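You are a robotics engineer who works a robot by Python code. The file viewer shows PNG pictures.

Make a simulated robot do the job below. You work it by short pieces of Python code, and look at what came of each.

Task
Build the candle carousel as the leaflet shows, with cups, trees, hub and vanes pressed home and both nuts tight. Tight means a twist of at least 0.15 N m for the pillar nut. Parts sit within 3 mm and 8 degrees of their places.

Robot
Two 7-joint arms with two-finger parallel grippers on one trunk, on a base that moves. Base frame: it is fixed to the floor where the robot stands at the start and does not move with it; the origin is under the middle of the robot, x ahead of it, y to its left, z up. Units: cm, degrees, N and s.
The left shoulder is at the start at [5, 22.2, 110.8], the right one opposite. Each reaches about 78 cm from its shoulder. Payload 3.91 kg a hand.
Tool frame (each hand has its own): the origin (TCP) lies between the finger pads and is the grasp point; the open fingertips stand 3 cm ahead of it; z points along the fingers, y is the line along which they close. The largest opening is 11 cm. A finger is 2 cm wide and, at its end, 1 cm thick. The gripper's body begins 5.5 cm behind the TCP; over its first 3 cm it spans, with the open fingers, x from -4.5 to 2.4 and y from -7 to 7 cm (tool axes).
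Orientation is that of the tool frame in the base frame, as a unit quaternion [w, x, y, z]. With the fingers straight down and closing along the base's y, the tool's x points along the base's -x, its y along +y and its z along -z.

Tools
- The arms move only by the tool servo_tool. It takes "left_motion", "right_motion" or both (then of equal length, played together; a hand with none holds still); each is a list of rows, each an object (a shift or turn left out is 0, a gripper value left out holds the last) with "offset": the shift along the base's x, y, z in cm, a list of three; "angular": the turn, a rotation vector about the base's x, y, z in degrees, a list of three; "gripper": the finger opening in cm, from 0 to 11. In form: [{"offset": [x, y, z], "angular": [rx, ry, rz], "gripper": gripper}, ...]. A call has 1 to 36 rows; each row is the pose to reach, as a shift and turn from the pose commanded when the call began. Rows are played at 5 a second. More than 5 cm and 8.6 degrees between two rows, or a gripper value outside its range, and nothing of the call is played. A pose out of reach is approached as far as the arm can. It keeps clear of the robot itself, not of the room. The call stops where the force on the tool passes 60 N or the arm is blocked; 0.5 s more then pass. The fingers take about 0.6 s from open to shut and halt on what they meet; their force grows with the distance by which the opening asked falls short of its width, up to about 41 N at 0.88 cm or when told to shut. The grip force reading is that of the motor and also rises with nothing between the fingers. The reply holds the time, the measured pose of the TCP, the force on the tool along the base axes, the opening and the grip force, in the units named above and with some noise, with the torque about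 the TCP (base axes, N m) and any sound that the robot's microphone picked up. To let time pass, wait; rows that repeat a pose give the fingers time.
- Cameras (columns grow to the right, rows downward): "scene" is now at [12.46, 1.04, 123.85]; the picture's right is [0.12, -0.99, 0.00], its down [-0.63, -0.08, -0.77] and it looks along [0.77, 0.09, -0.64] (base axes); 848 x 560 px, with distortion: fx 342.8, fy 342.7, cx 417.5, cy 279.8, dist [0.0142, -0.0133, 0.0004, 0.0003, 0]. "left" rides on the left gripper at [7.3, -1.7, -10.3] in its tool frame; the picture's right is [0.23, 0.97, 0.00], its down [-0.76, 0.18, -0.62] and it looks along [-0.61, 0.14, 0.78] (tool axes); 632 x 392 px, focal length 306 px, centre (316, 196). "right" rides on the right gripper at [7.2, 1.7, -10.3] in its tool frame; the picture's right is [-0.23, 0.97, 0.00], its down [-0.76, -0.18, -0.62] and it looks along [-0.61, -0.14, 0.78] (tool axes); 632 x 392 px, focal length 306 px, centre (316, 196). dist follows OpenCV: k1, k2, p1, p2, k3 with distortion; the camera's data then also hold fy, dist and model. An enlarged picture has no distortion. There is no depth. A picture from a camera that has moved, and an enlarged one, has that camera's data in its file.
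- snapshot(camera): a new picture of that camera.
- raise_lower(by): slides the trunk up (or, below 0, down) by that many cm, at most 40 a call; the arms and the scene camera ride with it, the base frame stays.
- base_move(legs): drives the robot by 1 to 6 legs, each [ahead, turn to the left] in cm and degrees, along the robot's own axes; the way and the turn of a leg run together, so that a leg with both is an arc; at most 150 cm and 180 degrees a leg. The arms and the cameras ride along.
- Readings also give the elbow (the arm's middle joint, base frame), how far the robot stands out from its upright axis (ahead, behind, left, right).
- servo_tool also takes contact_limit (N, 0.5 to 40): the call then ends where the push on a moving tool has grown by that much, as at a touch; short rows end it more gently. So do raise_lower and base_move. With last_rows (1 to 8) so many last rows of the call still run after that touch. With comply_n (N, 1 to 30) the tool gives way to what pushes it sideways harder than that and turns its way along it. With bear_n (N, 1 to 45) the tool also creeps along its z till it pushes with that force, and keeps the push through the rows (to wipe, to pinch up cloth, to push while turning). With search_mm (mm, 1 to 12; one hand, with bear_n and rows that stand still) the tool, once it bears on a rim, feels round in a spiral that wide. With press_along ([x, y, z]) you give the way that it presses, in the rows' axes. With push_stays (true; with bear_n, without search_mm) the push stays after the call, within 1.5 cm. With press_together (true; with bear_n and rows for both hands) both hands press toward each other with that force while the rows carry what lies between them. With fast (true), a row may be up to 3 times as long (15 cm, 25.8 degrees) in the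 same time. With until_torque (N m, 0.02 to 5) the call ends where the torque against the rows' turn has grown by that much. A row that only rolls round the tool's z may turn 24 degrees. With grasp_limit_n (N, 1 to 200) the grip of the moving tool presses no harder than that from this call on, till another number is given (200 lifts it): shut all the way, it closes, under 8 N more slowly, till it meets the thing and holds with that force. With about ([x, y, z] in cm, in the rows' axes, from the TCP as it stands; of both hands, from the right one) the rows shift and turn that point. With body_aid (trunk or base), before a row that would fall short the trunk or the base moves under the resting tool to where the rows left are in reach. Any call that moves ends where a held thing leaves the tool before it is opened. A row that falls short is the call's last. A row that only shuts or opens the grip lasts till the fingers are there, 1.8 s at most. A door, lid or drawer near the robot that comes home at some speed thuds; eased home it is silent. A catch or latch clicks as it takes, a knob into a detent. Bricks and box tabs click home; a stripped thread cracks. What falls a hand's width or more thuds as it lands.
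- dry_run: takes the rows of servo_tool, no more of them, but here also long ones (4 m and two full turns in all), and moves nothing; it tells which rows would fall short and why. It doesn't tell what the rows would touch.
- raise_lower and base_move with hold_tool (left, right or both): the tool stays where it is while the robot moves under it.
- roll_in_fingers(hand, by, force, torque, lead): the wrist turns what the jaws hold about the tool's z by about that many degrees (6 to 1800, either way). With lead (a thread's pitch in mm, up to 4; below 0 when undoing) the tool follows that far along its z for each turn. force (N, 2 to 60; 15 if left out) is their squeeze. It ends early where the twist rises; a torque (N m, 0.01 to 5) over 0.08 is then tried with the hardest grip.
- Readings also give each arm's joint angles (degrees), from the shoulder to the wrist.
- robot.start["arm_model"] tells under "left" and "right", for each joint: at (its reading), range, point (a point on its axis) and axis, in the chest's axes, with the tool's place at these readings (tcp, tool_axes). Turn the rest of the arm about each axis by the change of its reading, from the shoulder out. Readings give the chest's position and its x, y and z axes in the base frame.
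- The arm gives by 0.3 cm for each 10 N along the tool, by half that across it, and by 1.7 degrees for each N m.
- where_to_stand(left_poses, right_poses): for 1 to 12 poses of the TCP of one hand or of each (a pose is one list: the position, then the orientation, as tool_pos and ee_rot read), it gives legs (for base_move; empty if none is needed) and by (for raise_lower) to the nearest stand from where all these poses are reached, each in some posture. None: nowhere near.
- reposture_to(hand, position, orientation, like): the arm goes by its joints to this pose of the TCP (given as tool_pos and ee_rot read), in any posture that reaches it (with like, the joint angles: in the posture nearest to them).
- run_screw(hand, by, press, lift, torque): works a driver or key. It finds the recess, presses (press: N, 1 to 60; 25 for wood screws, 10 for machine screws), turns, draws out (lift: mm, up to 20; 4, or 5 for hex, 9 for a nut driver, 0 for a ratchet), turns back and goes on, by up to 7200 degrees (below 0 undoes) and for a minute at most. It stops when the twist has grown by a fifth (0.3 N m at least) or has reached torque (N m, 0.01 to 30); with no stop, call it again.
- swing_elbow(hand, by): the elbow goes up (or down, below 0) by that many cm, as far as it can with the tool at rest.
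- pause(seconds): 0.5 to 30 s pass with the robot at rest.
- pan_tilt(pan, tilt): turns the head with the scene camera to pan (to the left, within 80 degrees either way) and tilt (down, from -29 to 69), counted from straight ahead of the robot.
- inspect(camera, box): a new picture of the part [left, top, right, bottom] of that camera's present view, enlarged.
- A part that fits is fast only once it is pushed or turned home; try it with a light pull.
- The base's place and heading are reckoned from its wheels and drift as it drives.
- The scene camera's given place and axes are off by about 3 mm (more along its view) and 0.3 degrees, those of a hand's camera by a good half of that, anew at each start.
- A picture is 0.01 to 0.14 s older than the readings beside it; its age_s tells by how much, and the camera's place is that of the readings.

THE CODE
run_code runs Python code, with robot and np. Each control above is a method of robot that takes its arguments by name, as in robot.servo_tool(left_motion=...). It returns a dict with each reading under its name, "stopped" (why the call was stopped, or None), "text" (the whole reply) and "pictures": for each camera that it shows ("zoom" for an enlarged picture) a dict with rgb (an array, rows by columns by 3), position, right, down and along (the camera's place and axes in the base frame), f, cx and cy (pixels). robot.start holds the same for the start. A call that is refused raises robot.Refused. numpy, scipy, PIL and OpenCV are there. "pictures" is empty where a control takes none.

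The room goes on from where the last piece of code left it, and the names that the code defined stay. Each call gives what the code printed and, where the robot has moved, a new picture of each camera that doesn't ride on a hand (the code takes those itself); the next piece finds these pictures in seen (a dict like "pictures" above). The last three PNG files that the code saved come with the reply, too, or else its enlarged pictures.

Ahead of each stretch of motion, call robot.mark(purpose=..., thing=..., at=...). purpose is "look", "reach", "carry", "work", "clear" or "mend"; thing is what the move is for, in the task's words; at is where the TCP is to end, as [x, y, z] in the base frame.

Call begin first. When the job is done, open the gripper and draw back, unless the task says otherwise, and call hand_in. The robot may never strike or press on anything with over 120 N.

Request:
begin()

```text
The code runs in /workdir/runs/start0.
t: 0.0
left_tool_pos: [35.74, 18.87, 107.9]
left_ee_rot: [0.0, -0.001, 1.0, 0.0]
left_wrist_force: [0.3, -0.1, -0.2]
left_torque: [-0.01, -0.02, 0.04]
left_opening: 11.02
left_grasp_force: 0.1
left_joint angles: [122.4, 50.7, -95.5, 115.2, 117.0, -99.0, 65.6]
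left_elbow: [22.37, 44.04, 121.47]
right_tool_pos: [38.22, -13.18, 107.69]
right_ee_rot: [0.0, 0.0, 1.0, 0.0]
right_wrist_force: [0.0, 0.3, -0.1]
right_torque: [0.0, 0.03, 0.02]
right_opening: 10.99
right_grasp_force: 0.0
right_joint angles: [95.3, 35.1, -64.9, 107.5, -76.3, 115.2, -103.5]
right_elbow: [30.11, -37.65, 114.01]
trunk travel left (down, up): [-35.0, 13.2]
robot x, y, heading: [0.09, 0.05, 0.1]
stands out: [42.6, 29.3, 50.1, 44.6]
chest position: [-0.02, 0.04, 110.72]
chest axes: [[1.0, 0.0, 0.0], [0.0, 1.0, 0.0], [0.0, 0.0, 1.0]]
head pan, tilt: [7.0, 39.5]
at 0 s; pictures: scene
```

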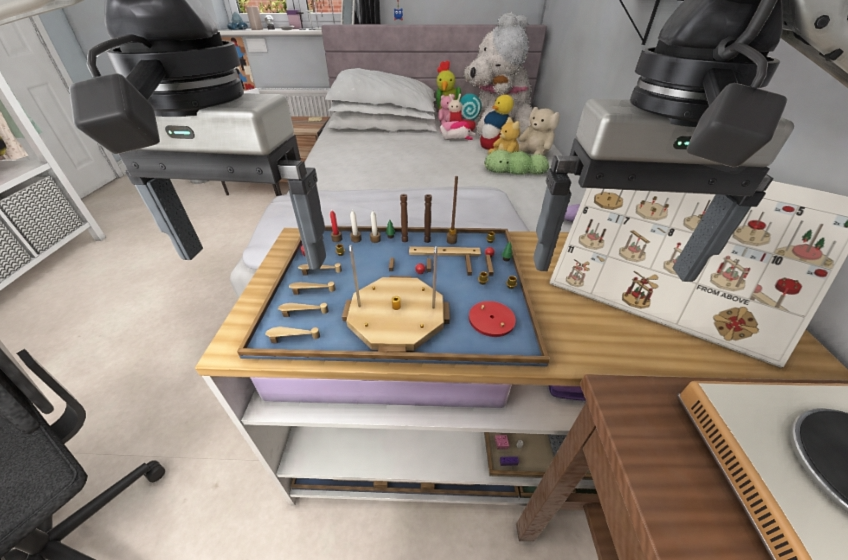

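```python
from PIL import Image
print(robot.start.keys())
print(robot.start['arm_model'])
r=robot.inspect(camera="scene", box=[545,170,848,370])
print(r['text'])
print({k:(v if k!='rgb' else v.shape) for k,v in r['pictures']['zoom'].items()})
Image.fromarray(r['pictures']['zoom']['rgb']).save('a.png')
r=robot.inspect(camera="scene", box=[230,165,560,375])
Image.fromarray(r['pictures']['zoom']['rgb']).save('b.png')
```

```text
dict_keys(['stopped', 'text', 't', 'left_tool_pos', 'left_ee_rot', 'left_wrist_force', 'left_torque', 'left_opening', 'left_grasp_force', 'left_joint angles', 'left_elbow', 'right_tool_pos', 'right_ee_rot', 'right_wrist_force', 'right_torque', 'right_opening', 'right_grasp_force', 'right_joint angles', 'right_elbow', 'trunk travel left (down, up)', 'robot x, y, heading', 'stands out', 'chest position', 'chest axes', 'head pan, tilt', 'pictures', 'arm_model'])
{'left': {'at': [122.41, 50.75, -95.51, 115.16, 116.98, -98.98, 65.65], 'range': [[-66.0, 170.0], [-23.0, 147.0], [-147.0, 147.0], [2.0, 144.0], [-164.0, 164.0], [-115.0, 115.0], [-172.0, 172.0]], 'point': [[5.0, 15.78, 0.0], [5.0, 22.22, 0.0], [9.77, 29.14, 3.03], [22.3, 44.01, 10.76], [27.63, 36.59, 13.09], [35.63, 18.98, 16.15], [35.63, 18.98, 10.65]], 'axis': [[0.0, -1.0, 0.0], [-0.5359, 0.0, 0.8443], [-0.5342, -0.7744, -0.3391], [0.4706, 0.0608, -0.8802], [-0.4085, 0.8993, -0.1563], [-0.9105, -0.4135, 0.0001], [0.0, 0.0002, 1.0]], 'slides': [False, False, False, False, False, False, False], 'tcp': [35.63, 18.97, -2.85], 'tool_axes': [[-1.0, -0.0013, 0.0], [-0.0013, 1.0, -0.0002], [0.0, -0.0002, -1.0]]}, 'right': {'at': [95.3, 35.06, -64.94, 107.52, -76.34, 115.16, -103.51], 'range': [[-66.0, 170.0], [-23.0, 147.0], [-147.0, 147.0], [2.0, 144.0], [-164.0, 164.0], [-115.0, 115.0], [-172.0,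 172.0]], 'point': [[5.0, -15.78, 0.0], [5.0, -22.22, 0.0], [12.28, -27.35, 0.67], [30.21, -37.84, 3.19], [34.0, -30.38, 7.54], [38.15, -13.14, 15.86], [38.15, -13.14, 10.36]], 'axis': [[0.0, -1.0, 0.0], [0.0923, 0.0, -0.9957], [0.815, -0.5745, 0.0756], [-0.326, -0.3467, 0.8795], [0.2115, 0.88, 0.4253], [-0.9723, 0.2336, 0.0003], [-0.0002, 0.0001, -1.0]], 'slides': [False, False, False, False, False, False, False], 'tcp': [38.14, -13.14, -3.14], 'tool_axes': [[-1.0, -0.0001, 0.0002], [-0.0001, 1.0, 0.0001], [-0.0002, 0.0001, -1.0]]}}
2.74 times; it has an f, cx and cy of its own
{'position': array([ 12.46,   1.04, 123.85]), 'right': array([ 0.1216, -0.9926,  0.    ]), 'down': array([-0.632 , -0.0774, -0.7711]), 'along': array([ 0.7654,  0.0938, -0.6367]), 'f': 939.0, 'cx': -348.3, 'cy': 310.7, 'age_s': 0.026, 'rgb': (565, 848, 3)}
at 0 s; pictures: a.png, b.png
```

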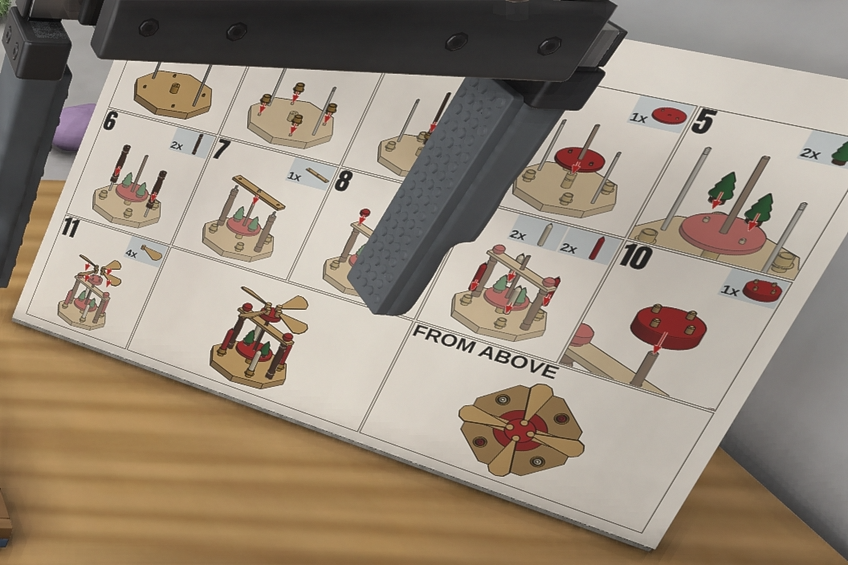

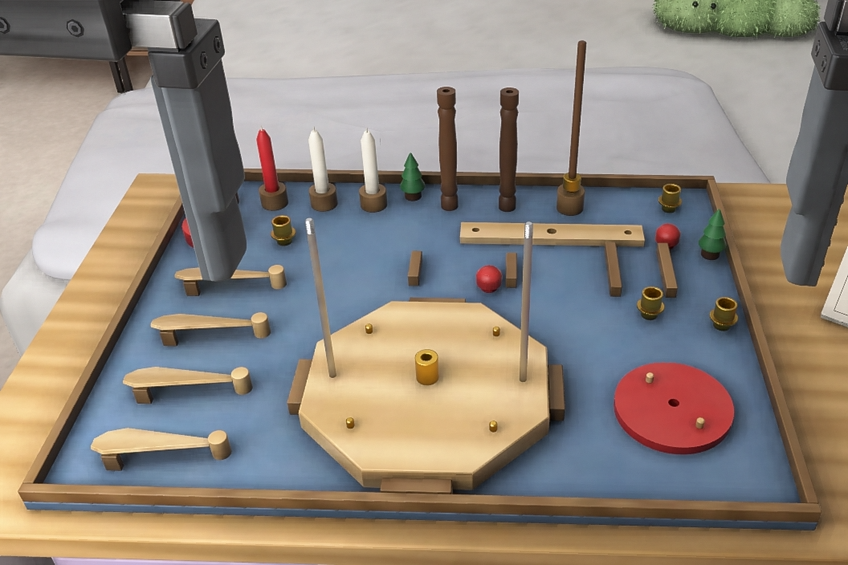

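```python
P={}
for c in ['left','right']:
    r=robot.snapshot(camera=c)
    P[c]=r['pictures'][c]
    print({k:(v if k!='rgb' else v.shape) for k,v in P[c].items()})
    Image.fromarray(P[c]['rgb']).resize((1264,784),Image.LANCZOS).save(c+'.png')
print({k:(v if k!='rgb' else v.shape) for k,v in robot.start['pictures']['scene'].items()})
```

```text
{'position': array([ 28.47,  17.37, 118.35]), 'right': array([-2.291e-01,  9.735e-01, -7.000e-04]), 'down': array([0.7615, 0.1796, 0.6228]), 'along': array([ 0.6063,  0.1421, -0.7824]), 'f': 306.4, 'cx': 316.0, 'cy': 196.0, 'age_s': 0.034, 'rgb': (392, 632, 3)}
{'position': array([ 30.76, -11.46, 117.98]), 'right': array([ 2.270e-01,  9.739e-01, -7.000e-04]), 'down': array([ 0.7612, -0.177 ,  0.6239]), 'along': array([ 0.6075, -0.1421, -0.7815]), 'f': 306.4, 'cx': 316.0, 'cy': 196.0, 'age_s': 0.017, 'rgb': (392, 632, 3)}
{'position': array([ 12.46,   1.04, 123.85]), 'right': array([ 0.1216, -0.9926,  0.    ]), 'down': array([-0.632 , -0.0774, -0.7711]), 'along': array([ 0.7654,  0.0938, -0.6367]), 'f': 342.8, 'cx': 417.5, 'cy': 279.8, 'fy': 342.7, 'dist': array([ 0.0142, -0.0133,  0.0004,  0.0003,  0.    ]), 'model': 'radial', 'age_s': 0.026, 'rgb': (560, 848, 3)}
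at 0 s; pictures: left.png, right.png
```

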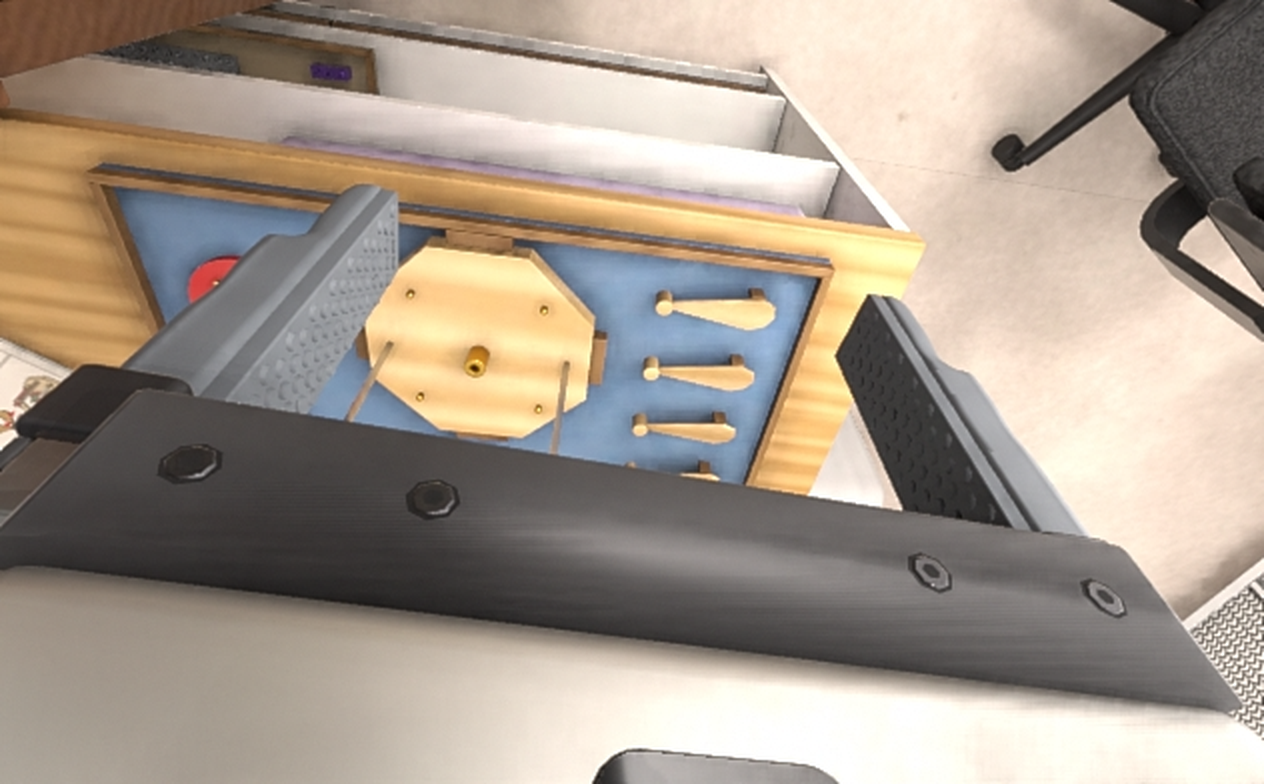

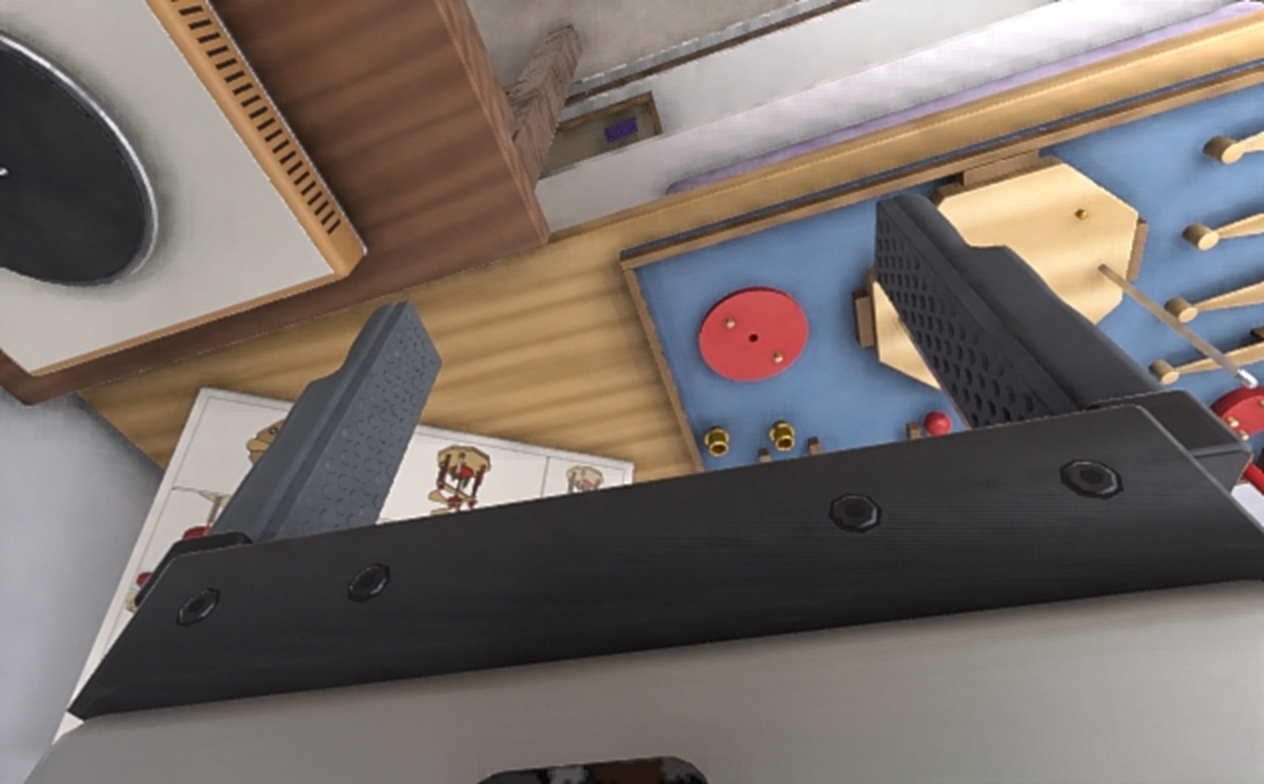

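```python
def zoom(cam, box, name):
    r=robot.inspect(camera=cam, box=box)
    p=r['pictures']['zoom']
    Image.fromarray(p['rgb']).save(name)
    return p
z1=zoom('scene',[555,175,700,300],'a.png')
z2=zoom('scene',[690,185,848,310],'b.png')
z3=zoom('scene',[610,262,780,355],'c.png')
```

```text
at 0 s; pictures: a.png, b.png, c.png
```

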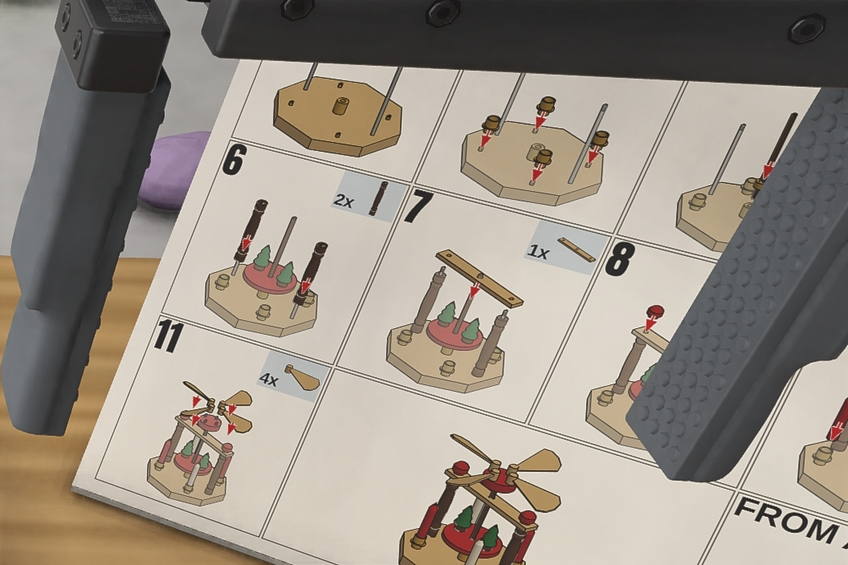

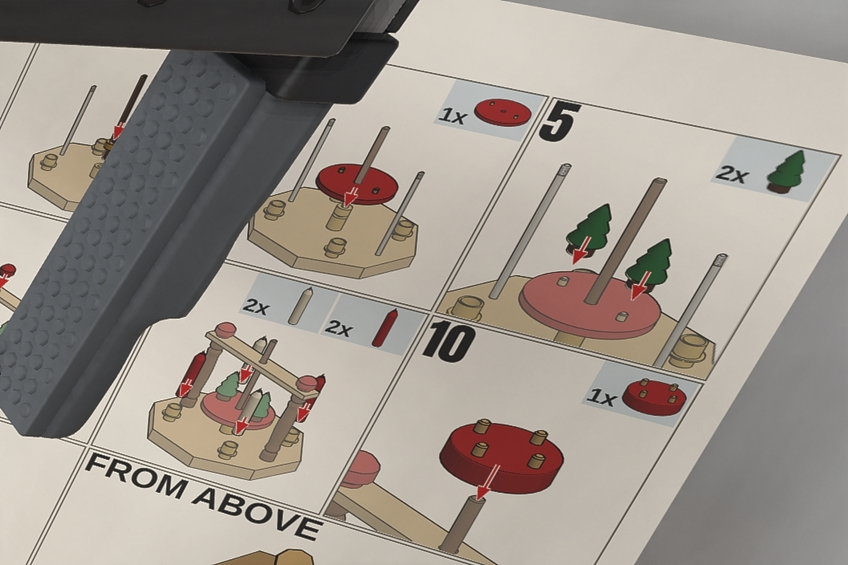

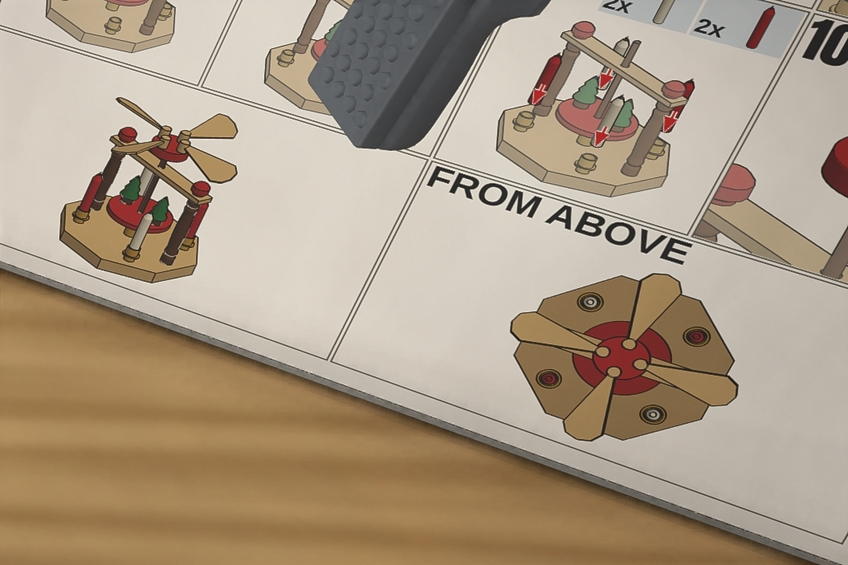

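```python
S={}
S['base']=zoom('scene',[330,240,470,360],'a.png')
S['right']=zoom('scene',[440,220,540,345],'b.png')
S['back']=zoom('scene',[320,170,480,280],'c.png')
for k,p in S.items(): print(k,p['f'],p['cx'],p['cy'],p['rgb'].shape)
```

```text
base 1615.7 506.4 187.7 (565, 848, 3)
right 1551.0 96.3 270.3 (565, 848, 3)
back 1764.0 514.0 564.4 (565, 848, 3)
at 0 s; pictures: a.png, b.png, c.png
```

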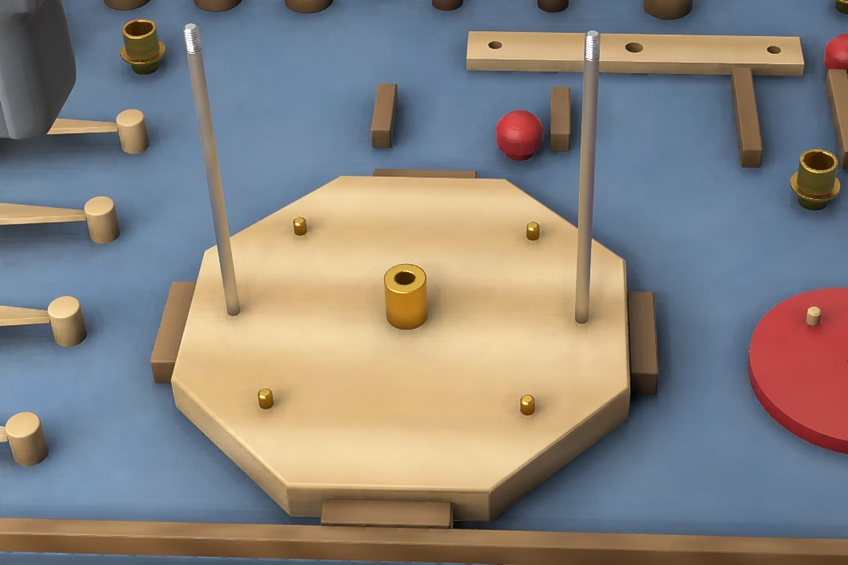

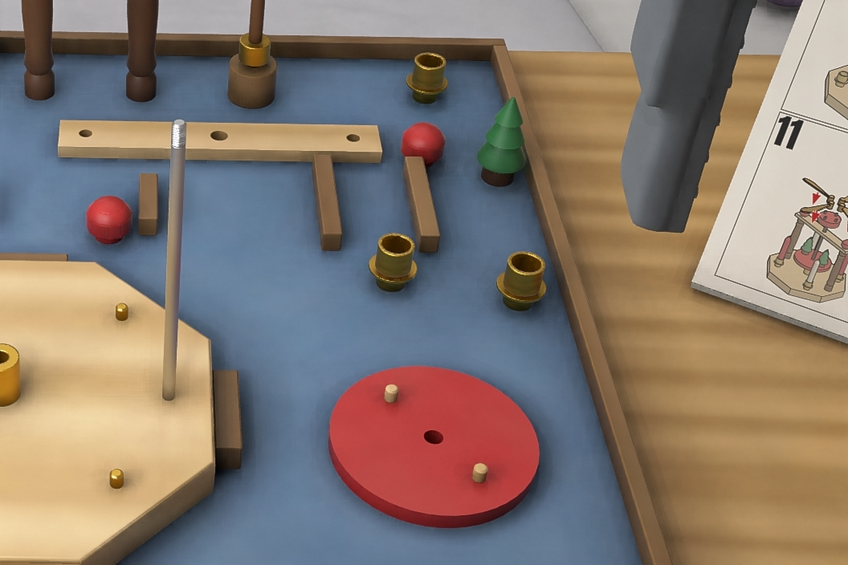

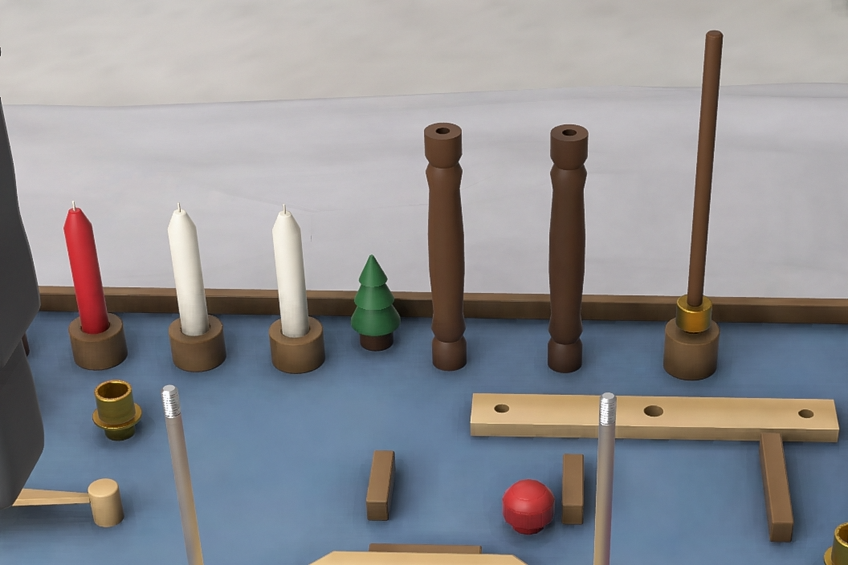

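```python
S['L']=zoom('left',[170,105,330,235],'a.png')
S['R']=zoom('right',[320,110,480,240],'b.png')
S['L2']=zoom('left',[290,125,430,250],'c.png')
for k,p in S.items(): print(k,p['f'],p['cx'],p['cy'],p['rgb'].shape)
def ray(p,u,v):
    if 'dist' in p:
        import cv2
        K=np.array([[p['f'],0,p['cx']],[0,p['fy'],p['cy']],[0,0,1]])
        x,y=cv2.undistortPoints(np.array([[[u,v]]],float),K,np.array(p['dist']))[0,0]
    else:
        x,y=(u-p['cx'])/p['f'],(v-p['cy'])/p['f']
    d=np.array(p['along'])+x*np.array(p['right'])+y*np.array(p['down'])
    return np.array(p['position'],float),d/np.linalg.norm(d)
def onz(p,u,v,z):
    o,d=ray(p,u,v); return o+d*(z-o[2])/d[2]
def tri(*obs):
    A=np.zeros((3,3));b=np.zeros(3);rs=[]
    for p,u,v in obs:
        o,d=ray(p,u,v);M=np.eye(3)-np.outer(d,d);A+=M;b+=M@o;rs.append((o,M))
    X=np.linalg.solve(A,b)
    return X,[round(float(np.linalg.norm(M@(X-o))),2) for o,M in rs]
def proj(p,X):
    d=np.array(X,float)-p['position']
    x,y,z=d@p['right'],d@p['down'],d@p['along']
    x/=z;y/=z
    if 'dist' in p:
        k1,k2,p1,p2,k3=p['dist'];r2=x*x+y*y;s=1+k1*r2+k2*r2*r2+k3*r2**3
        x,y=x*s+2*p1*x*y+p2*(r2+2*x*x),y*s+p1*(r2+2*y*y)+2*p2*x*y
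    return np.array([p['cx']+p['f']*x,p['cy']+p.get('fy',p['f'])*y])
np.set_printoptions(precision=2,suppress=True)
```

```text
base 1615.7 506.4 187.7 (565, 848, 3)
right 1551.0 96.3 270.3 (565, 848, 3)
back 1764.0 514.0 564.4 (565, 848, 3)
L 923.8 515.0 274.4 (392, 632, 3)
R 923.8 62.7 259.3 (392, 632, 3)
L2 960.7 178.0 222.7 (392, 632, 3)
at 0 s; pictures: a.png, b.png, c.png
```

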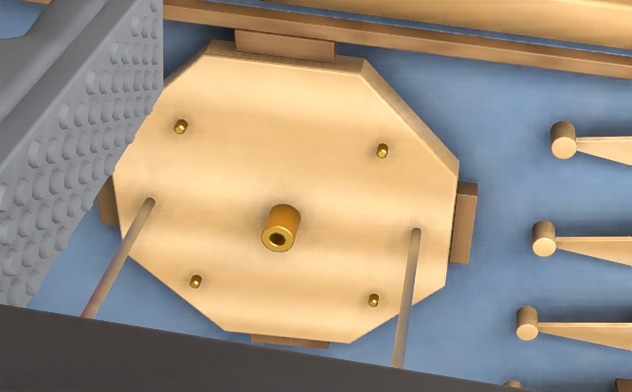

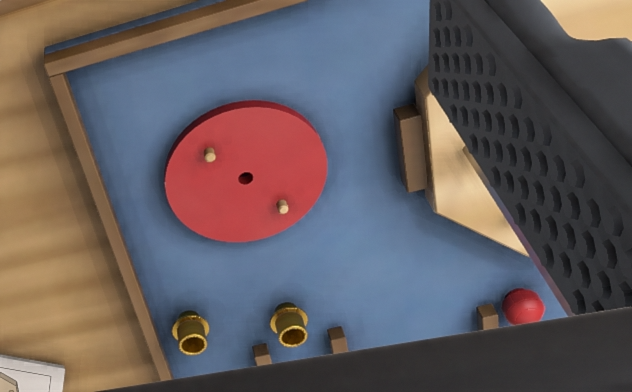

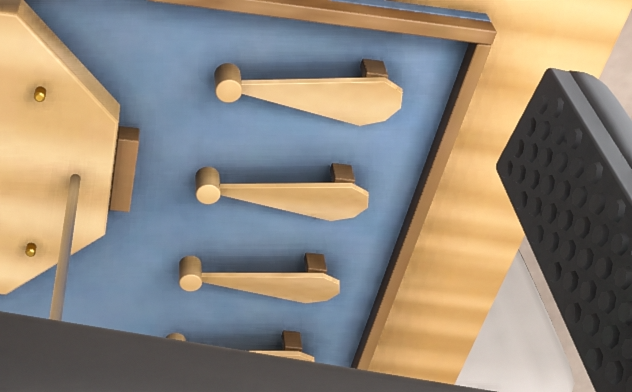

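```python
B,Rr,K=S['base'],S['right'],S['back'];L,R,L2=S['L'],S['R'],S['L2']
print('bearing top',tri((B,404.5,277),(L,277,238)))
print('peg near-left top',tri((B,265,393),(L,382,153)))
print('peg near-right top',tri((B,527,399),(L,180,129)))
print('peg far-left top',tri((B,299.5,221),(L,373,302)))
print('peg far-right top',tri((B,532.5,226),(L,195,284)))
print('rod left foot',tri((B,233.5,313),(L,416,232)))
print('rod right foot',tri((B,581.5,320),(L,150,202)))
print('oct corner',tri((B,288,485),(L,361,73)), tri((B,489,491),(L,207,54)))
print('plate hole',tri((Rr,433,437),(R,245.5,178.5)))
print('plate peg1',tri((Rr,391,388.5),(R,283,209)))
print('plate peg2',tri((Rr,480,467.5),(R,209.5,157)))
print('cup A top',tri((Rr,395.5,246),(R,293,336)))
print('cup B top',tri((Rr,525,264.5),(R,193,344)))
print('nut',tri((Rr,109,217),(R,523,306)))
print('vane1 top',tri((B,23,424),(L2,228,90)))
print('vane2 top',tri((B,63.5,307),(L2,207,192)))
print('vane3 top',tri((B,99,206),(L2,190,280)))
```

```text
bearing top (array([60.48, 11.39, 78.25]), [0.39, 0.39])
peg near-left top (array([54.81, 16.1 , 76.73]), [0.39, 0.39])
peg near-right top (array([55.9 ,  5.76, 76.55]), [0.38, 0.38])
peg far-left top (array([65.25, 17.04, 76.61]), [0.42, 0.42])
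peg far-right top (array([66.47,  6.68, 76.37]), [0.39, 0.39])
rod left foot (array([60.  , 18.75, 75.89]), [0.32, 0.32])
rod right foot (array([61.48,  4.01, 75.76]), [0.32, 0.32])
oct corner (array([50.91, 14.37, 76.01]), [0.41, 0.41]) (array([51.81,  6.78, 75.69]), [0.4, 0.4])
plate hole (array([60.82, -7.88, 75.46]), [0.3, 0.3])
plate peg1 (array([62.99, -6.08, 76.02]), [0.34, 0.34])
plate peg2 (array([58.49, -9.64, 76.23]), [0.33, 0.33])
cup A top (array([72.21, -6.39, 76.78]), [0.34, 0.34])
cup B top (array([ 71.21, -12.43,  77.05]), [0.34, 0.34])
nut (array([74.22,  7.78, 75.55]), [0.43, 0.43])
vane1 top (array([52.44, 25.27, 76.37]), [0.37, 0.37])
vane2 top (array([58.89, 25.82, 76.44]), [0.39, 0.39])
vane3 top (array([65.6 , 26.49, 76.24]), [0.43, 0.43])
at 0 s; pictures: none, as the robot has not moved
```

```python
for i in range(4):
    r=robot.snapshot(camera='left'); p=r['pictures']['left']
    print(p['position'],np.round(p['along'],4).tolist(),[k for k in r.keys()] if i==0 else '', r['text'][:200])
sc=robot.start['pictures']['scene']
for n,(u,v,z) in dict(shelfL=(197,370,73),shelfR=(583,379,73),tabcorner=(584,377,75),tabedge=(640,558,75),tabfar=(847,384,75),legfoot=(520,532,0),shelffoot=(293,502,0),chairwheel=(155,475,2),chairseat=(88,475,48)).items():
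    print(n,onz(sc,u,v,z))
for n,(u,v) in dict(c1=(99,355),c2=(198,357),c3=(298,358),tree=(377,343),pil1=(449,362),pil2=(565,364),sp=(691,365),cup=(120,432)).items():
    print(n,onz(K,u,v,74.2))
for n,(u,v) in dict(cupBR=(426,96),tree=(498,177),nut=(423,160),cupA=(391,283),cupB=(519,302)).items():
    print(n,onz(Rr,u,v,74.2))
# rod tops
for foot,uv in [((60.0,18.75),(191,28)),((61.48,4.01),(592,35))]:
    o,d=ray(B,*uv); t=((np.array(foot)-o[:2])@d[:2])/(d[:2]@d[:2]); print('rodtop',o+t*d)
```

```text
[ 28.47  17.37 118.35] [0.6063, 0.1421, -0.7824] ['stopped', 'text', 'taken', 'pictures'] taken
[ 28.47  17.37 118.35] [0.6063, 0.1421, -0.7824]  taken
[ 28.47  17.37 118.35] [0.6063, 0.1421, -0.7824]  taken
[ 28.47  17.37 118.35] [0.6063, 0.1421, -0.7824]  taken
shelfL [44.09 44.07 73.  ]
shelfR [ 50.45 -22.99  73.  ]
tabcorner [ 49.37 -22.3   75.  ]
tabedge [ 25.31 -22.67  75.  ]
tabfar [ 53.01 -65.49  75.  ]
legfoot [ 47.37 -25.57   0.  ]
shelffoot [46.68 45.04  0.  ]
chairwheel [47.99 92.73  2.  ]
chairseat [32.69 71.98 48.  ]
c1 [86.39 31.69 74.2 ]
c2 [86.83 26.56 74.2 ]
c3 [87.37 21.43 74.2 ]
tree [89.27 17.65 74.2 ]
pil1 [87.94 13.65 74.2 ]
pil2 [88.48  7.72 74.2 ]
sp [89.17  1.31 74.2 ]
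cup [79.85 28.6  74.2 ]
cupBR [90.29 -8.75 74.2 ]
tree [ 82.68 -12.3   74.2 ]
nut [83.79 -8.33 74.2 ]
cupA [72.94 -6.33 74.2 ]
cupB [ 72.24 -12.53  74.2 ]
rodtop [60.08 18.52 90.66]
rodtop [61.49  3.9  90.61]
at 0 s; pictures: none, as the robot has not moved
```

```python
qd=[0,0,1,0]
print(robot.where_to_stand(left_poses=[[86.4,31.7,83]+qd,[52.4,25.3,78]+qd,[60.5,11.4,98]+qd],right_poses=[[90.3,-8.7,78]+qd,[89,1.3,92]+qd,[60.5,11.4,92]+qd])['text'])
robot.mark(purpose="look",thing="room for the base in front of the shelf",at=[38.2,-13.2,107.7])
r=robot.pan_tilt(pan=0,tilt=69)
print(r['text'])
```

```text
legs: None
by: None
t: 1.3
left_tool_pos: [35.74, 18.87, 107.9]
left_ee_rot: [0.0, -0.001, 1.0, 0.0]
left_wrist_force: [0.0, -0.4, 1.4]
left_torque: [-0.01, -0.03, 0.0]
left_opening: 11.02
left_grasp_force: 0.1
left_joint angles: [122.4, 50.8, -95.5, 115.2, 117.0, -99.0, 65.6]
left_elbow: [22.37, 44.04, 121.47]
right_tool_pos: [38.22, -13.18, 107.69]
right_ee_rot: [0.0, 0.0, 1.0, 0.0]
right_wrist_force: [0.2, -0.6, 0.3]
right_torque: [0.0, -0.02, 0.03]
right_opening: 10.99
right_grasp_force: 0.0
right_joint angles: [95.3, 35.1, -64.9, 107.5, -76.3, 115.2, -103.5]
right_elbow: [30.11, -37.65, 114.01]
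trunk travel left (down, up): [-35.0, 13.2]
robot x, y, heading: [0.09, 0.05, 0.1]
stands out: [42.6, 29.3, 50.1, 44.6]
chest position: [-0.02, 0.04, 110.72]
chest axes: [[1.0, 0.0, 0.0], [0.0, 1.0, 0.0], [0.0, 0.0, 1.0]]
head pan, tilt: [-0.1, 68.7]
at 1 s; pictures: scene
```

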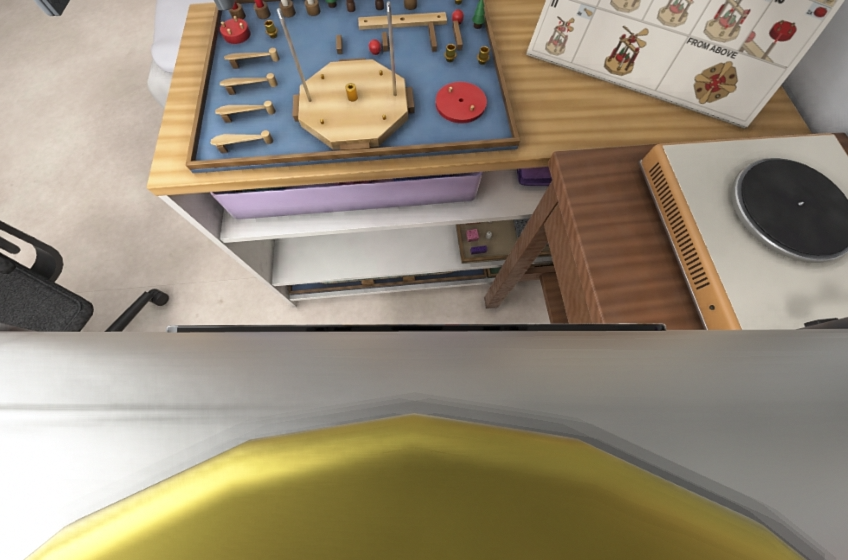

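```python
sc2=seen['scene']
print({k:(v if k!='rgb' else v.shape) for k,v in sc2.items()})
S['hub2']=zoom('scene',[200,0,320,80],'a.png')
S['above']=zoom('scene',[650,20,790,120],'b.png')
S['base2']=zoom('scene',[270,0,500,155],'c.png')
for poses in ([[86.4,31.7,83]+qd],[[79.8,28.6,78]+qd],[[60.5,11.4,98]+qd]):
    print(robot.where_to_stand(left_poses=poses)['text'])
for poses in ([[90.3,-8.7,78]+qd],[[83.8,-8.3,78]+qd],[[74.2,7.8,78]+qd],[[60.5,11.4,92]+qd]):
    print(robot.where_to_stand(right_poses=poses)['text'])
```

```text
{'position': array([  9.59,  -0.01, 120.17]), 'right': array([-0., -1.,  0.]), 'down': array([-0.93,  0.  , -0.36]), 'along': array([ 0.36, -0.  , -0.93]), 'f': 342.8, 'cx': 417.5, 'cy': 279.8, 'fy': 342.7, 'dist': array([ 0.01, -0.01,  0.  ,  0.  ,  0.  ]), 'model': 'radial', 'age_s': 0.029, 'rgb': (560, 848, 3)}
legs: [[0.0, 56.3], [27.04, 0.0], [0.0, -116.3]]
by: -10.0
legs: [[0.0, 45.0], [21.21, 0.0], [0.0, -105.0]]
by: 0.0
legs: [[15.0, 0.0]]
by: 0.0
legs: [[15.0, 0.0], [0.0, 60.0]]
by: -10.0
legs: [[15.0, 0.0], [0.0, 60.0]]
by: -10.0
legs: [[0.0, 45.0], [21.21, 0.0], [0.0, -15.0]]
by: 0.0
legs: [[0.0, 45.0], [21.21, 0.0], [0.0, -45.0]]
by: 0.0
at 1 s; pictures: scene, a.png, b.png, c.png
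```

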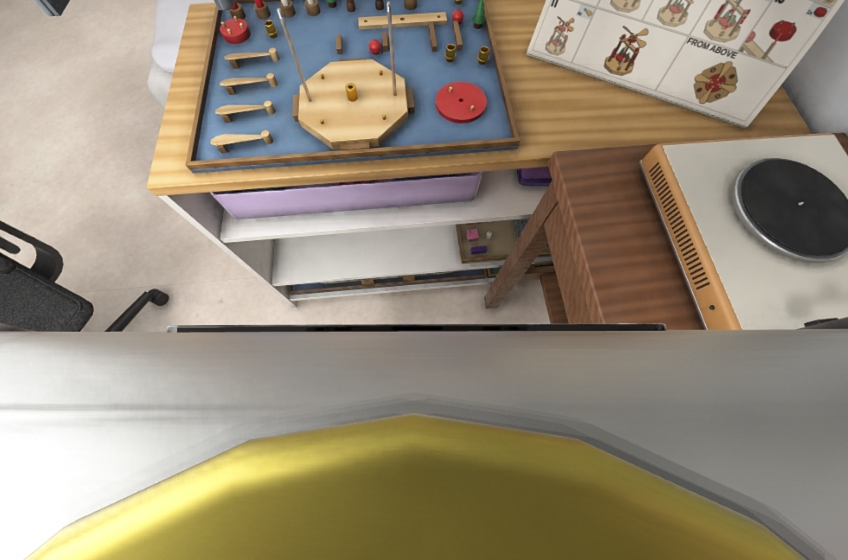

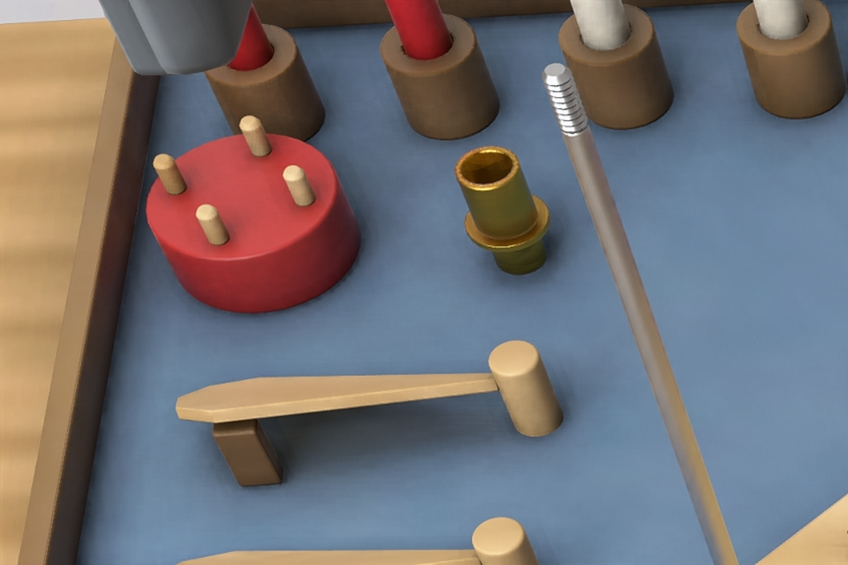

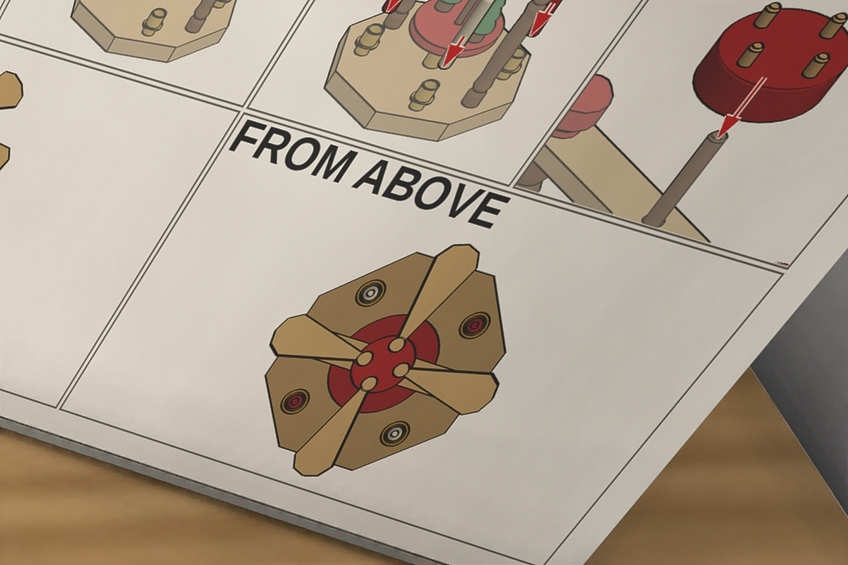

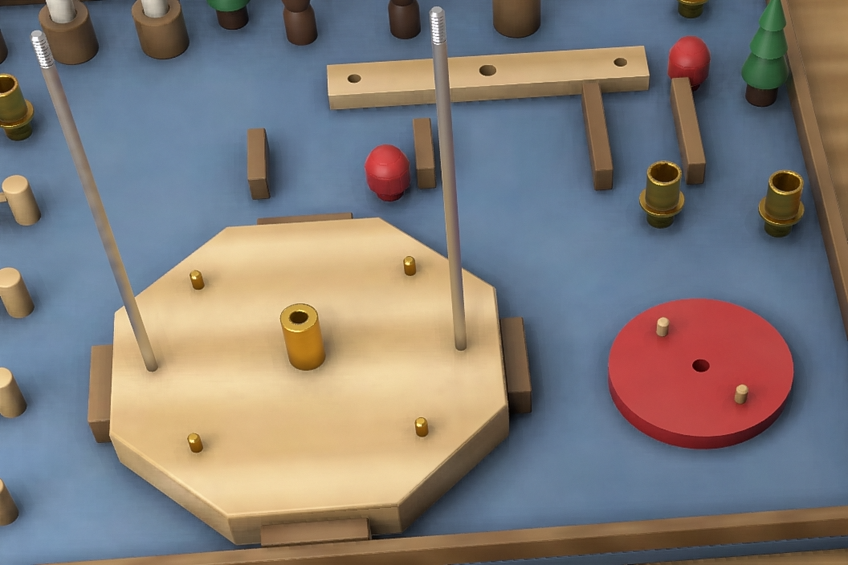

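```python
for pos in ([80,-22,92],[86,-22,92],[92,-15,92],[98,-5,92],[104,0,92],[110,0,92],[-60,-22,92],[-90,0,92],[-110,0,92],[0,100,92]):
    print(pos,robot.where_to_stand(right_poses=[pos+qd])['text'].replace('\n',' '))
from scipy.spatial.transform import Rotation as Rot
AM=robot.start['arm_model']
def fk(hand,q,full=False):
    m=AM[hand];Rm=np.eye(3);t=np.zeros(3);pts=[];axs=[]
    for i in range(7):
        a=np.array(m['axis'][i]);a=a/np.linalg.norm(a);p=np.array(m['point'][i])
        pts.append(Rm@p+t);axs.append(Rm@a)
        Ri=Rot.from_rotvec(a*np.radians(q[i]-m['at'][i])).as_matrix()
        t=Rm@(p-Ri@p)+t;Rm=Rm@Ri
    P=Rm@np.array(m['tcp'])+t;Rt=Rm@np.array(m['tool_axes']).T
    return (P,Rt,np.array(pts),np.array(axs)) if full else (P,Rt)
print(fk('right',[0]*7,True))
Image.fromarray(sc['rgb'][0:290,50:350]).resize((1050,1015),Image.LANCZOS).save('a.png')
Image.fromarray(sc['rgb'][0:290,530:830]).resize((1050,1015),Image.LANCZOS).save('b.png')
```

```text
[80, -22, 92] legs: [[15.0, 0.0], [0.0, 60.0]] by: 0.0
[86, -22, 92] legs: [[15.0, 0.0], [0.0, 60.0]] by: 0.0
[92, -15, 92] legs: None by: None
[98, -5, 92] legs: None by: None
[104, 0, 92] legs: None by: None
[110, 0, 92] legs: None by: None
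[-60, -22, 92] legs: [[-22.5, 0.0]] by: 0.0
[-90, 0, 92] legs: [[0.0, -8.1], [-53.03, 0.0], [0.0, 8.1]] by: 0.0
[-110, 0, 92] legs: [[-75.0, 0.0]] by: 0.0
[0, 100, 92] legs: [[0.0, -65.6], [-90.62, 0.0], [0.0, 80.6]] by: 0.0
(array([  5.  , -22.23, -77.56]), array([[-1.,  0.,  0.],
       [ 0.,  1.,  0.],
       [-0.,  0., -1.]]), array([[  5.  , -15.78,   0.  ],
       [  5.  , -22.22,   0.  ],
       [  4.99, -22.22,  -8.93],
       [  6.99, -22.23, -29.76],
       [  4.99, -22.23, -38.98],
       [  5.  , -22.23, -58.56],
       [  5.  , -22.23, -64.06]]), array([[ 0., -1.,  0.],
       [-1.,  0.,  0.],
       [-0., -0., -1.],
       [-0., -1.,  0.],
       [-0., -0., -1.],
       [-0., -1.,  0.],
       [ 0.,  0., -1.]]))
at 1 s; pictures: scene, a.png, b.png
```

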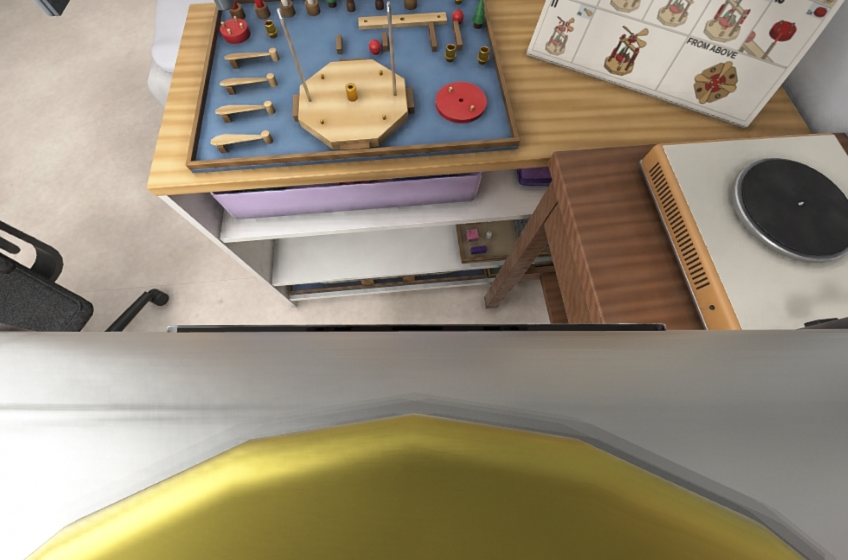

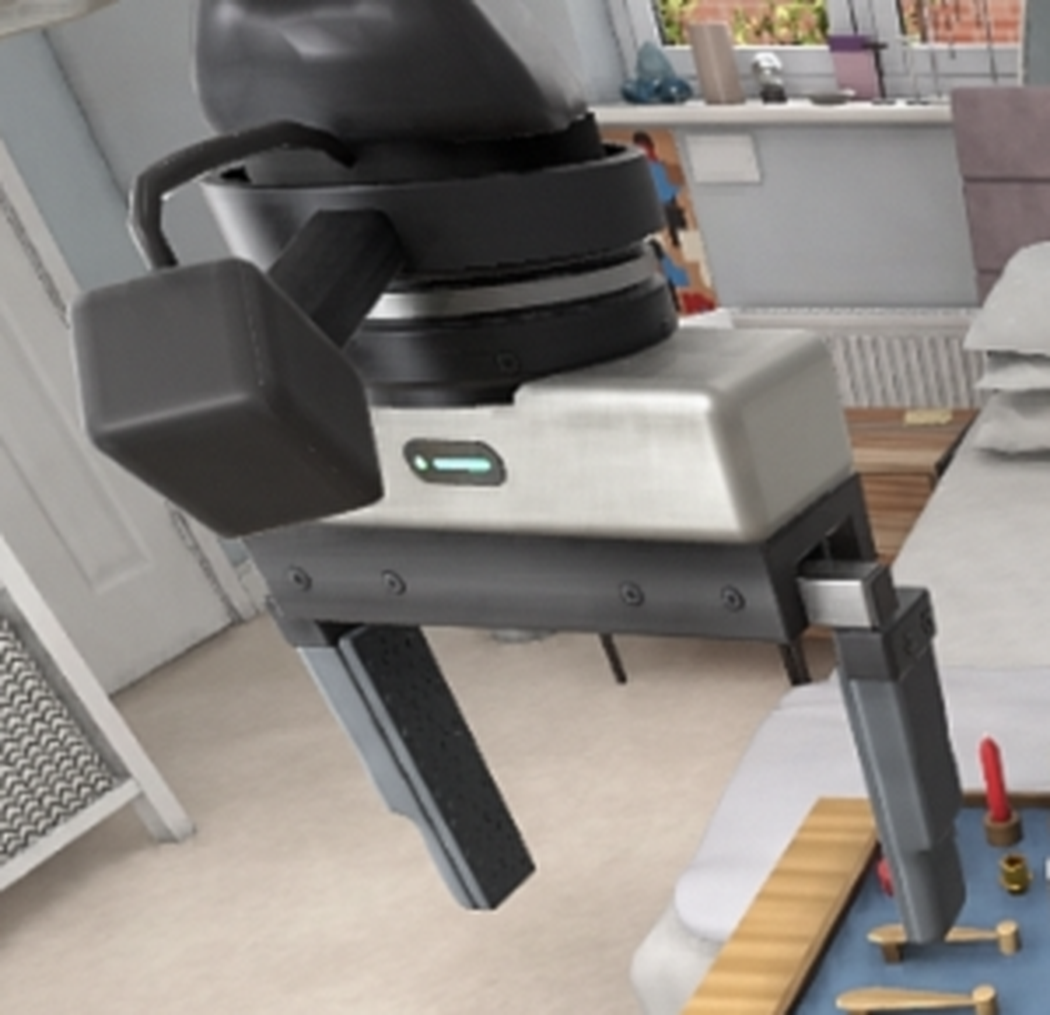

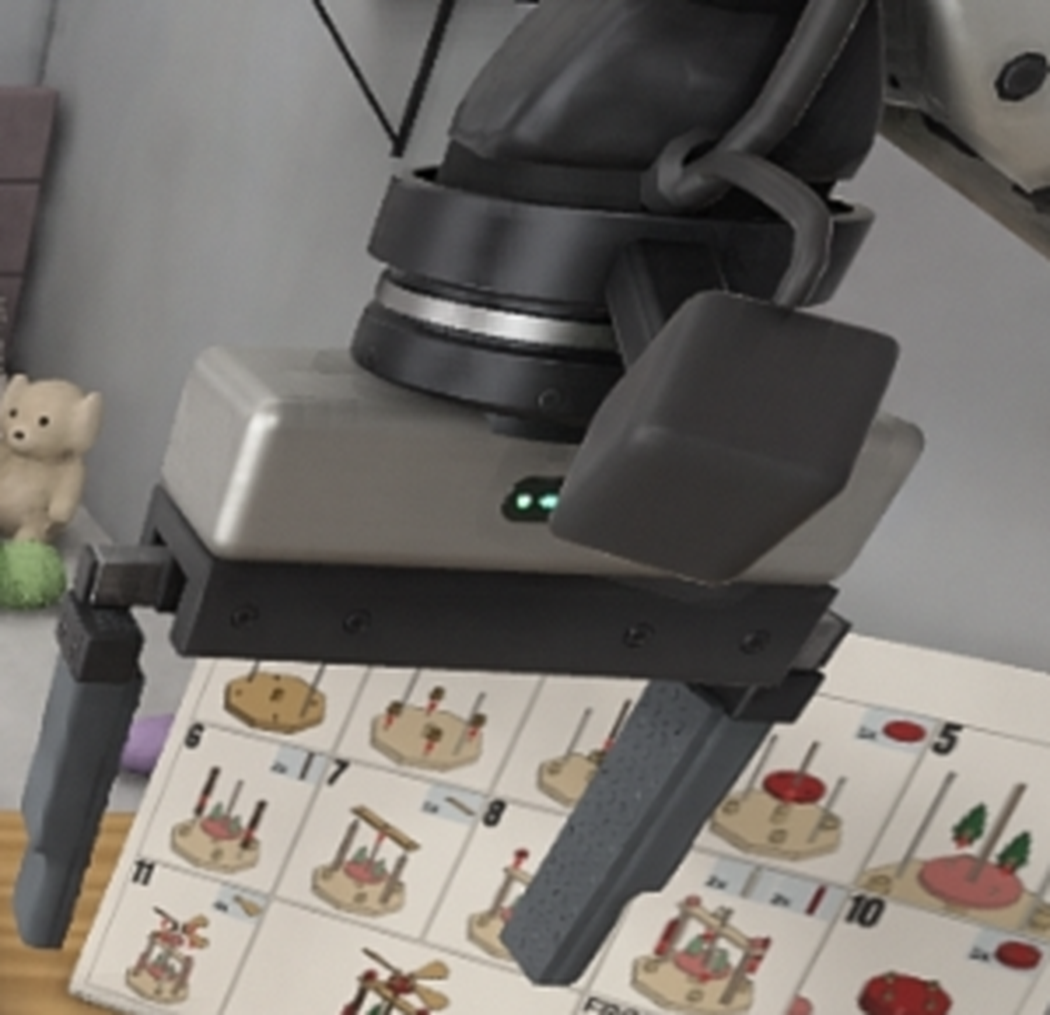

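```python
def above(p,foot,u,v):
    o,d=ray(p,u,v); t=((np.array(foot[:2])-o[:2])@d[:2])/(d[:2]@d[:2]); return o+t*d
def width(p,X,px):
    # true diameter of a round thing at X that is px wide (horizontal) in picture p
    d=np.array(X)-p['position']; z=d@p['along']; x=d@p['right']
    return px*z/p['f']/np.sqrt(1+(x/z)**2)
z0=75.8
c=onz(B,288,485,z0); print('corner',c,above(B,c,290,516))
c=onz(B,489,491,z0); print('corner',c,above(B,c,488,521))
zf=74.0
for n,(u,v) in dict(rodL=(233.5,313),rodR=(581.5,320),bear=(406,314),pNL=(265.5,403),pNR=(527,409),pFL=(300,230),pFR=(532.5,235)).items(): print(n,onz(B,u,v,z0))
f=onz(B,406,314,z0); print('bearing top',above(B,f,404.5,277),width(B,f,42),width(B,f,21))
f=onz(B,527,409,z0); print('peg top',above(B,f,527,398),width(B,f,15))
f=onz(B,581.5,320,z0); t=above(B,f,592,35); print('rod top',t,width(B,t,14),width(B,f,14))
for n,ft,tp,w in [('cand2',(99,355),(73,209),27),('cand3',(198,357),(180,211),29),('cand4',(298,358),(286,213),28),('tree1',(377,341),(372,255),49),('pilL',(449,360),(442,131),37),('pilR',(565,362),(569,133),37),('spindle',(691,365),(714,34),17),('cupBL',(120,432),(114,390),37)]:
    f=onz(K,*ft,zf); t=above(K,f,*tp); print(n,f,t,'h',round(t[2]-zf,2),'w',round(width(K,(f+t)/2,w),2))
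f=onz(K,691,365,zf); print('collar top',above(K,f,695,304),'holder top',above(K,f,692,333),width(K,f,36),width(K,f,54))
for n,ft,tp,w in [('cupBR',(426,95),(429,62),34),('tree2',(498,176),(513,97),49),('cupA',(391,281),(395.5,246),38),('cupB',(519,300),(525,264.5),40)]:
    f=onz(Rr,*ft,zf); t=above(Rr,f,*tp); print(n,f,t,'h',round(t[2]-zf,2),'w',round(width(Rr,(f+t)/2,w),2))
f=onz(Rr,433,437,74.9);print('plate',f,width(Rr,f,210))
for u,v in [(502,408),(653.5,411),(806,413.5),(473,393),(472,423),(835,399),(839,429)]: print('beam',onz(K,u,v,75.0))
H=S['hub2']
f=onz(H,268,250,zf);print('hub',f,above(H,f,240,195),width(H,f,190))
print('nut1',onz(K,528,504,75.3),width(K,onz(K,528,504,75.3),52),'nut2',onz(Rr,423,143,75.3))
```

```text
corner [51.5  14.23 75.8 ] [51.48 14.31 73.97]
corner [52.15  6.57 75.8 ] [52.14  6.62 74.02]
rodL [60.47 18.66 75.8 ]
rodR [61.85  3.88 75.8 ]
bear [61.3  11.34 75.8 ]
pNL [55.55 16.08 75.8 ]
pNR [56.5   5.61 75.8 ]
pFL [66.1  17.03 75.8 ]
pFR [67.04  6.54 75.8 ]
bearing top [61.3  11.32 77.94] 1.7886898081471903 0.8943449040735951
peg top [56.5   5.61 76.44] 0.6009071300610255
rod top [61.84  3.92 90.37] 0.5138681516194452 0.5942940927360421
cand2 [86.69 31.81 74.  ] [86.69 31.82 82.42] h 8.42 w 1.32
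cand3 [87.13 26.67 74.  ] [87.16 26.59 82.4 ] h 8.4 w 1.43
cand4 [87.67 21.51 74.  ] [87.69 21.45 82.35] h 8.35 w 1.39
tree1 [89.77 17.75 74.  ] [89.77 17.75 79.11] h 5.11 w 2.52
pilL [88.43 13.73 74.  ] [88.43 13.76 86.75] h 12.75 w 1.82
pilR [88.97  7.77 74.  ] [88.97  7.81 86.74] h 12.74 w 1.82
spindle [89.48  1.31 74.  ] [89.48  1.4  91.68] h 17.68 w 0.82
cupBL [80.12 28.71 74.  ] [80.15 28.66 76.45] h 2.45 w 1.75
collar top [89.48  1.34 77.62] holder top [89.48  1.38 75.92] 1.8420814125175673 2.76312211877635
cupBR [90.71 -8.8  74.  ] [90.73 -8.67 76.23] h 2.23 w 1.93
tree2 [ 83.06 -12.36  74.  ] [ 83.07 -12.31  79.1 ] h 5.1 w 2.53
cupA [73.35 -6.36 74.  ] [73.35 -6.31 76.23] h 2.23 w 1.85
cupB [ 72.64 -12.6   74.  ] [ 72.66 -12.5   76.24] h 2.24 w 1.89
plate [61.7 -7.8 74.9] 9.001006148042396
beam [82.99 10.27 75.  ]
beam [83.63  2.93 75.  ]
beam [84.32 -4.43 75.  ]
beam [84.11 11.86 75.  ]
beam [81.56 11.55 75.  ]
beam [85.75 -5.85 75.  ]
beam [83.2  -5.99 75.  ]
hub [80.07 35.88 74.  ] [80.05 35.92 75.52] 4.824674672958671
nut1 [75.15  8.09 75.3 ] 2.345034113614958 nut2 [83.83 -8.18 75.3 ]
at 1 s; pictures: none, as the robot has not moved
```

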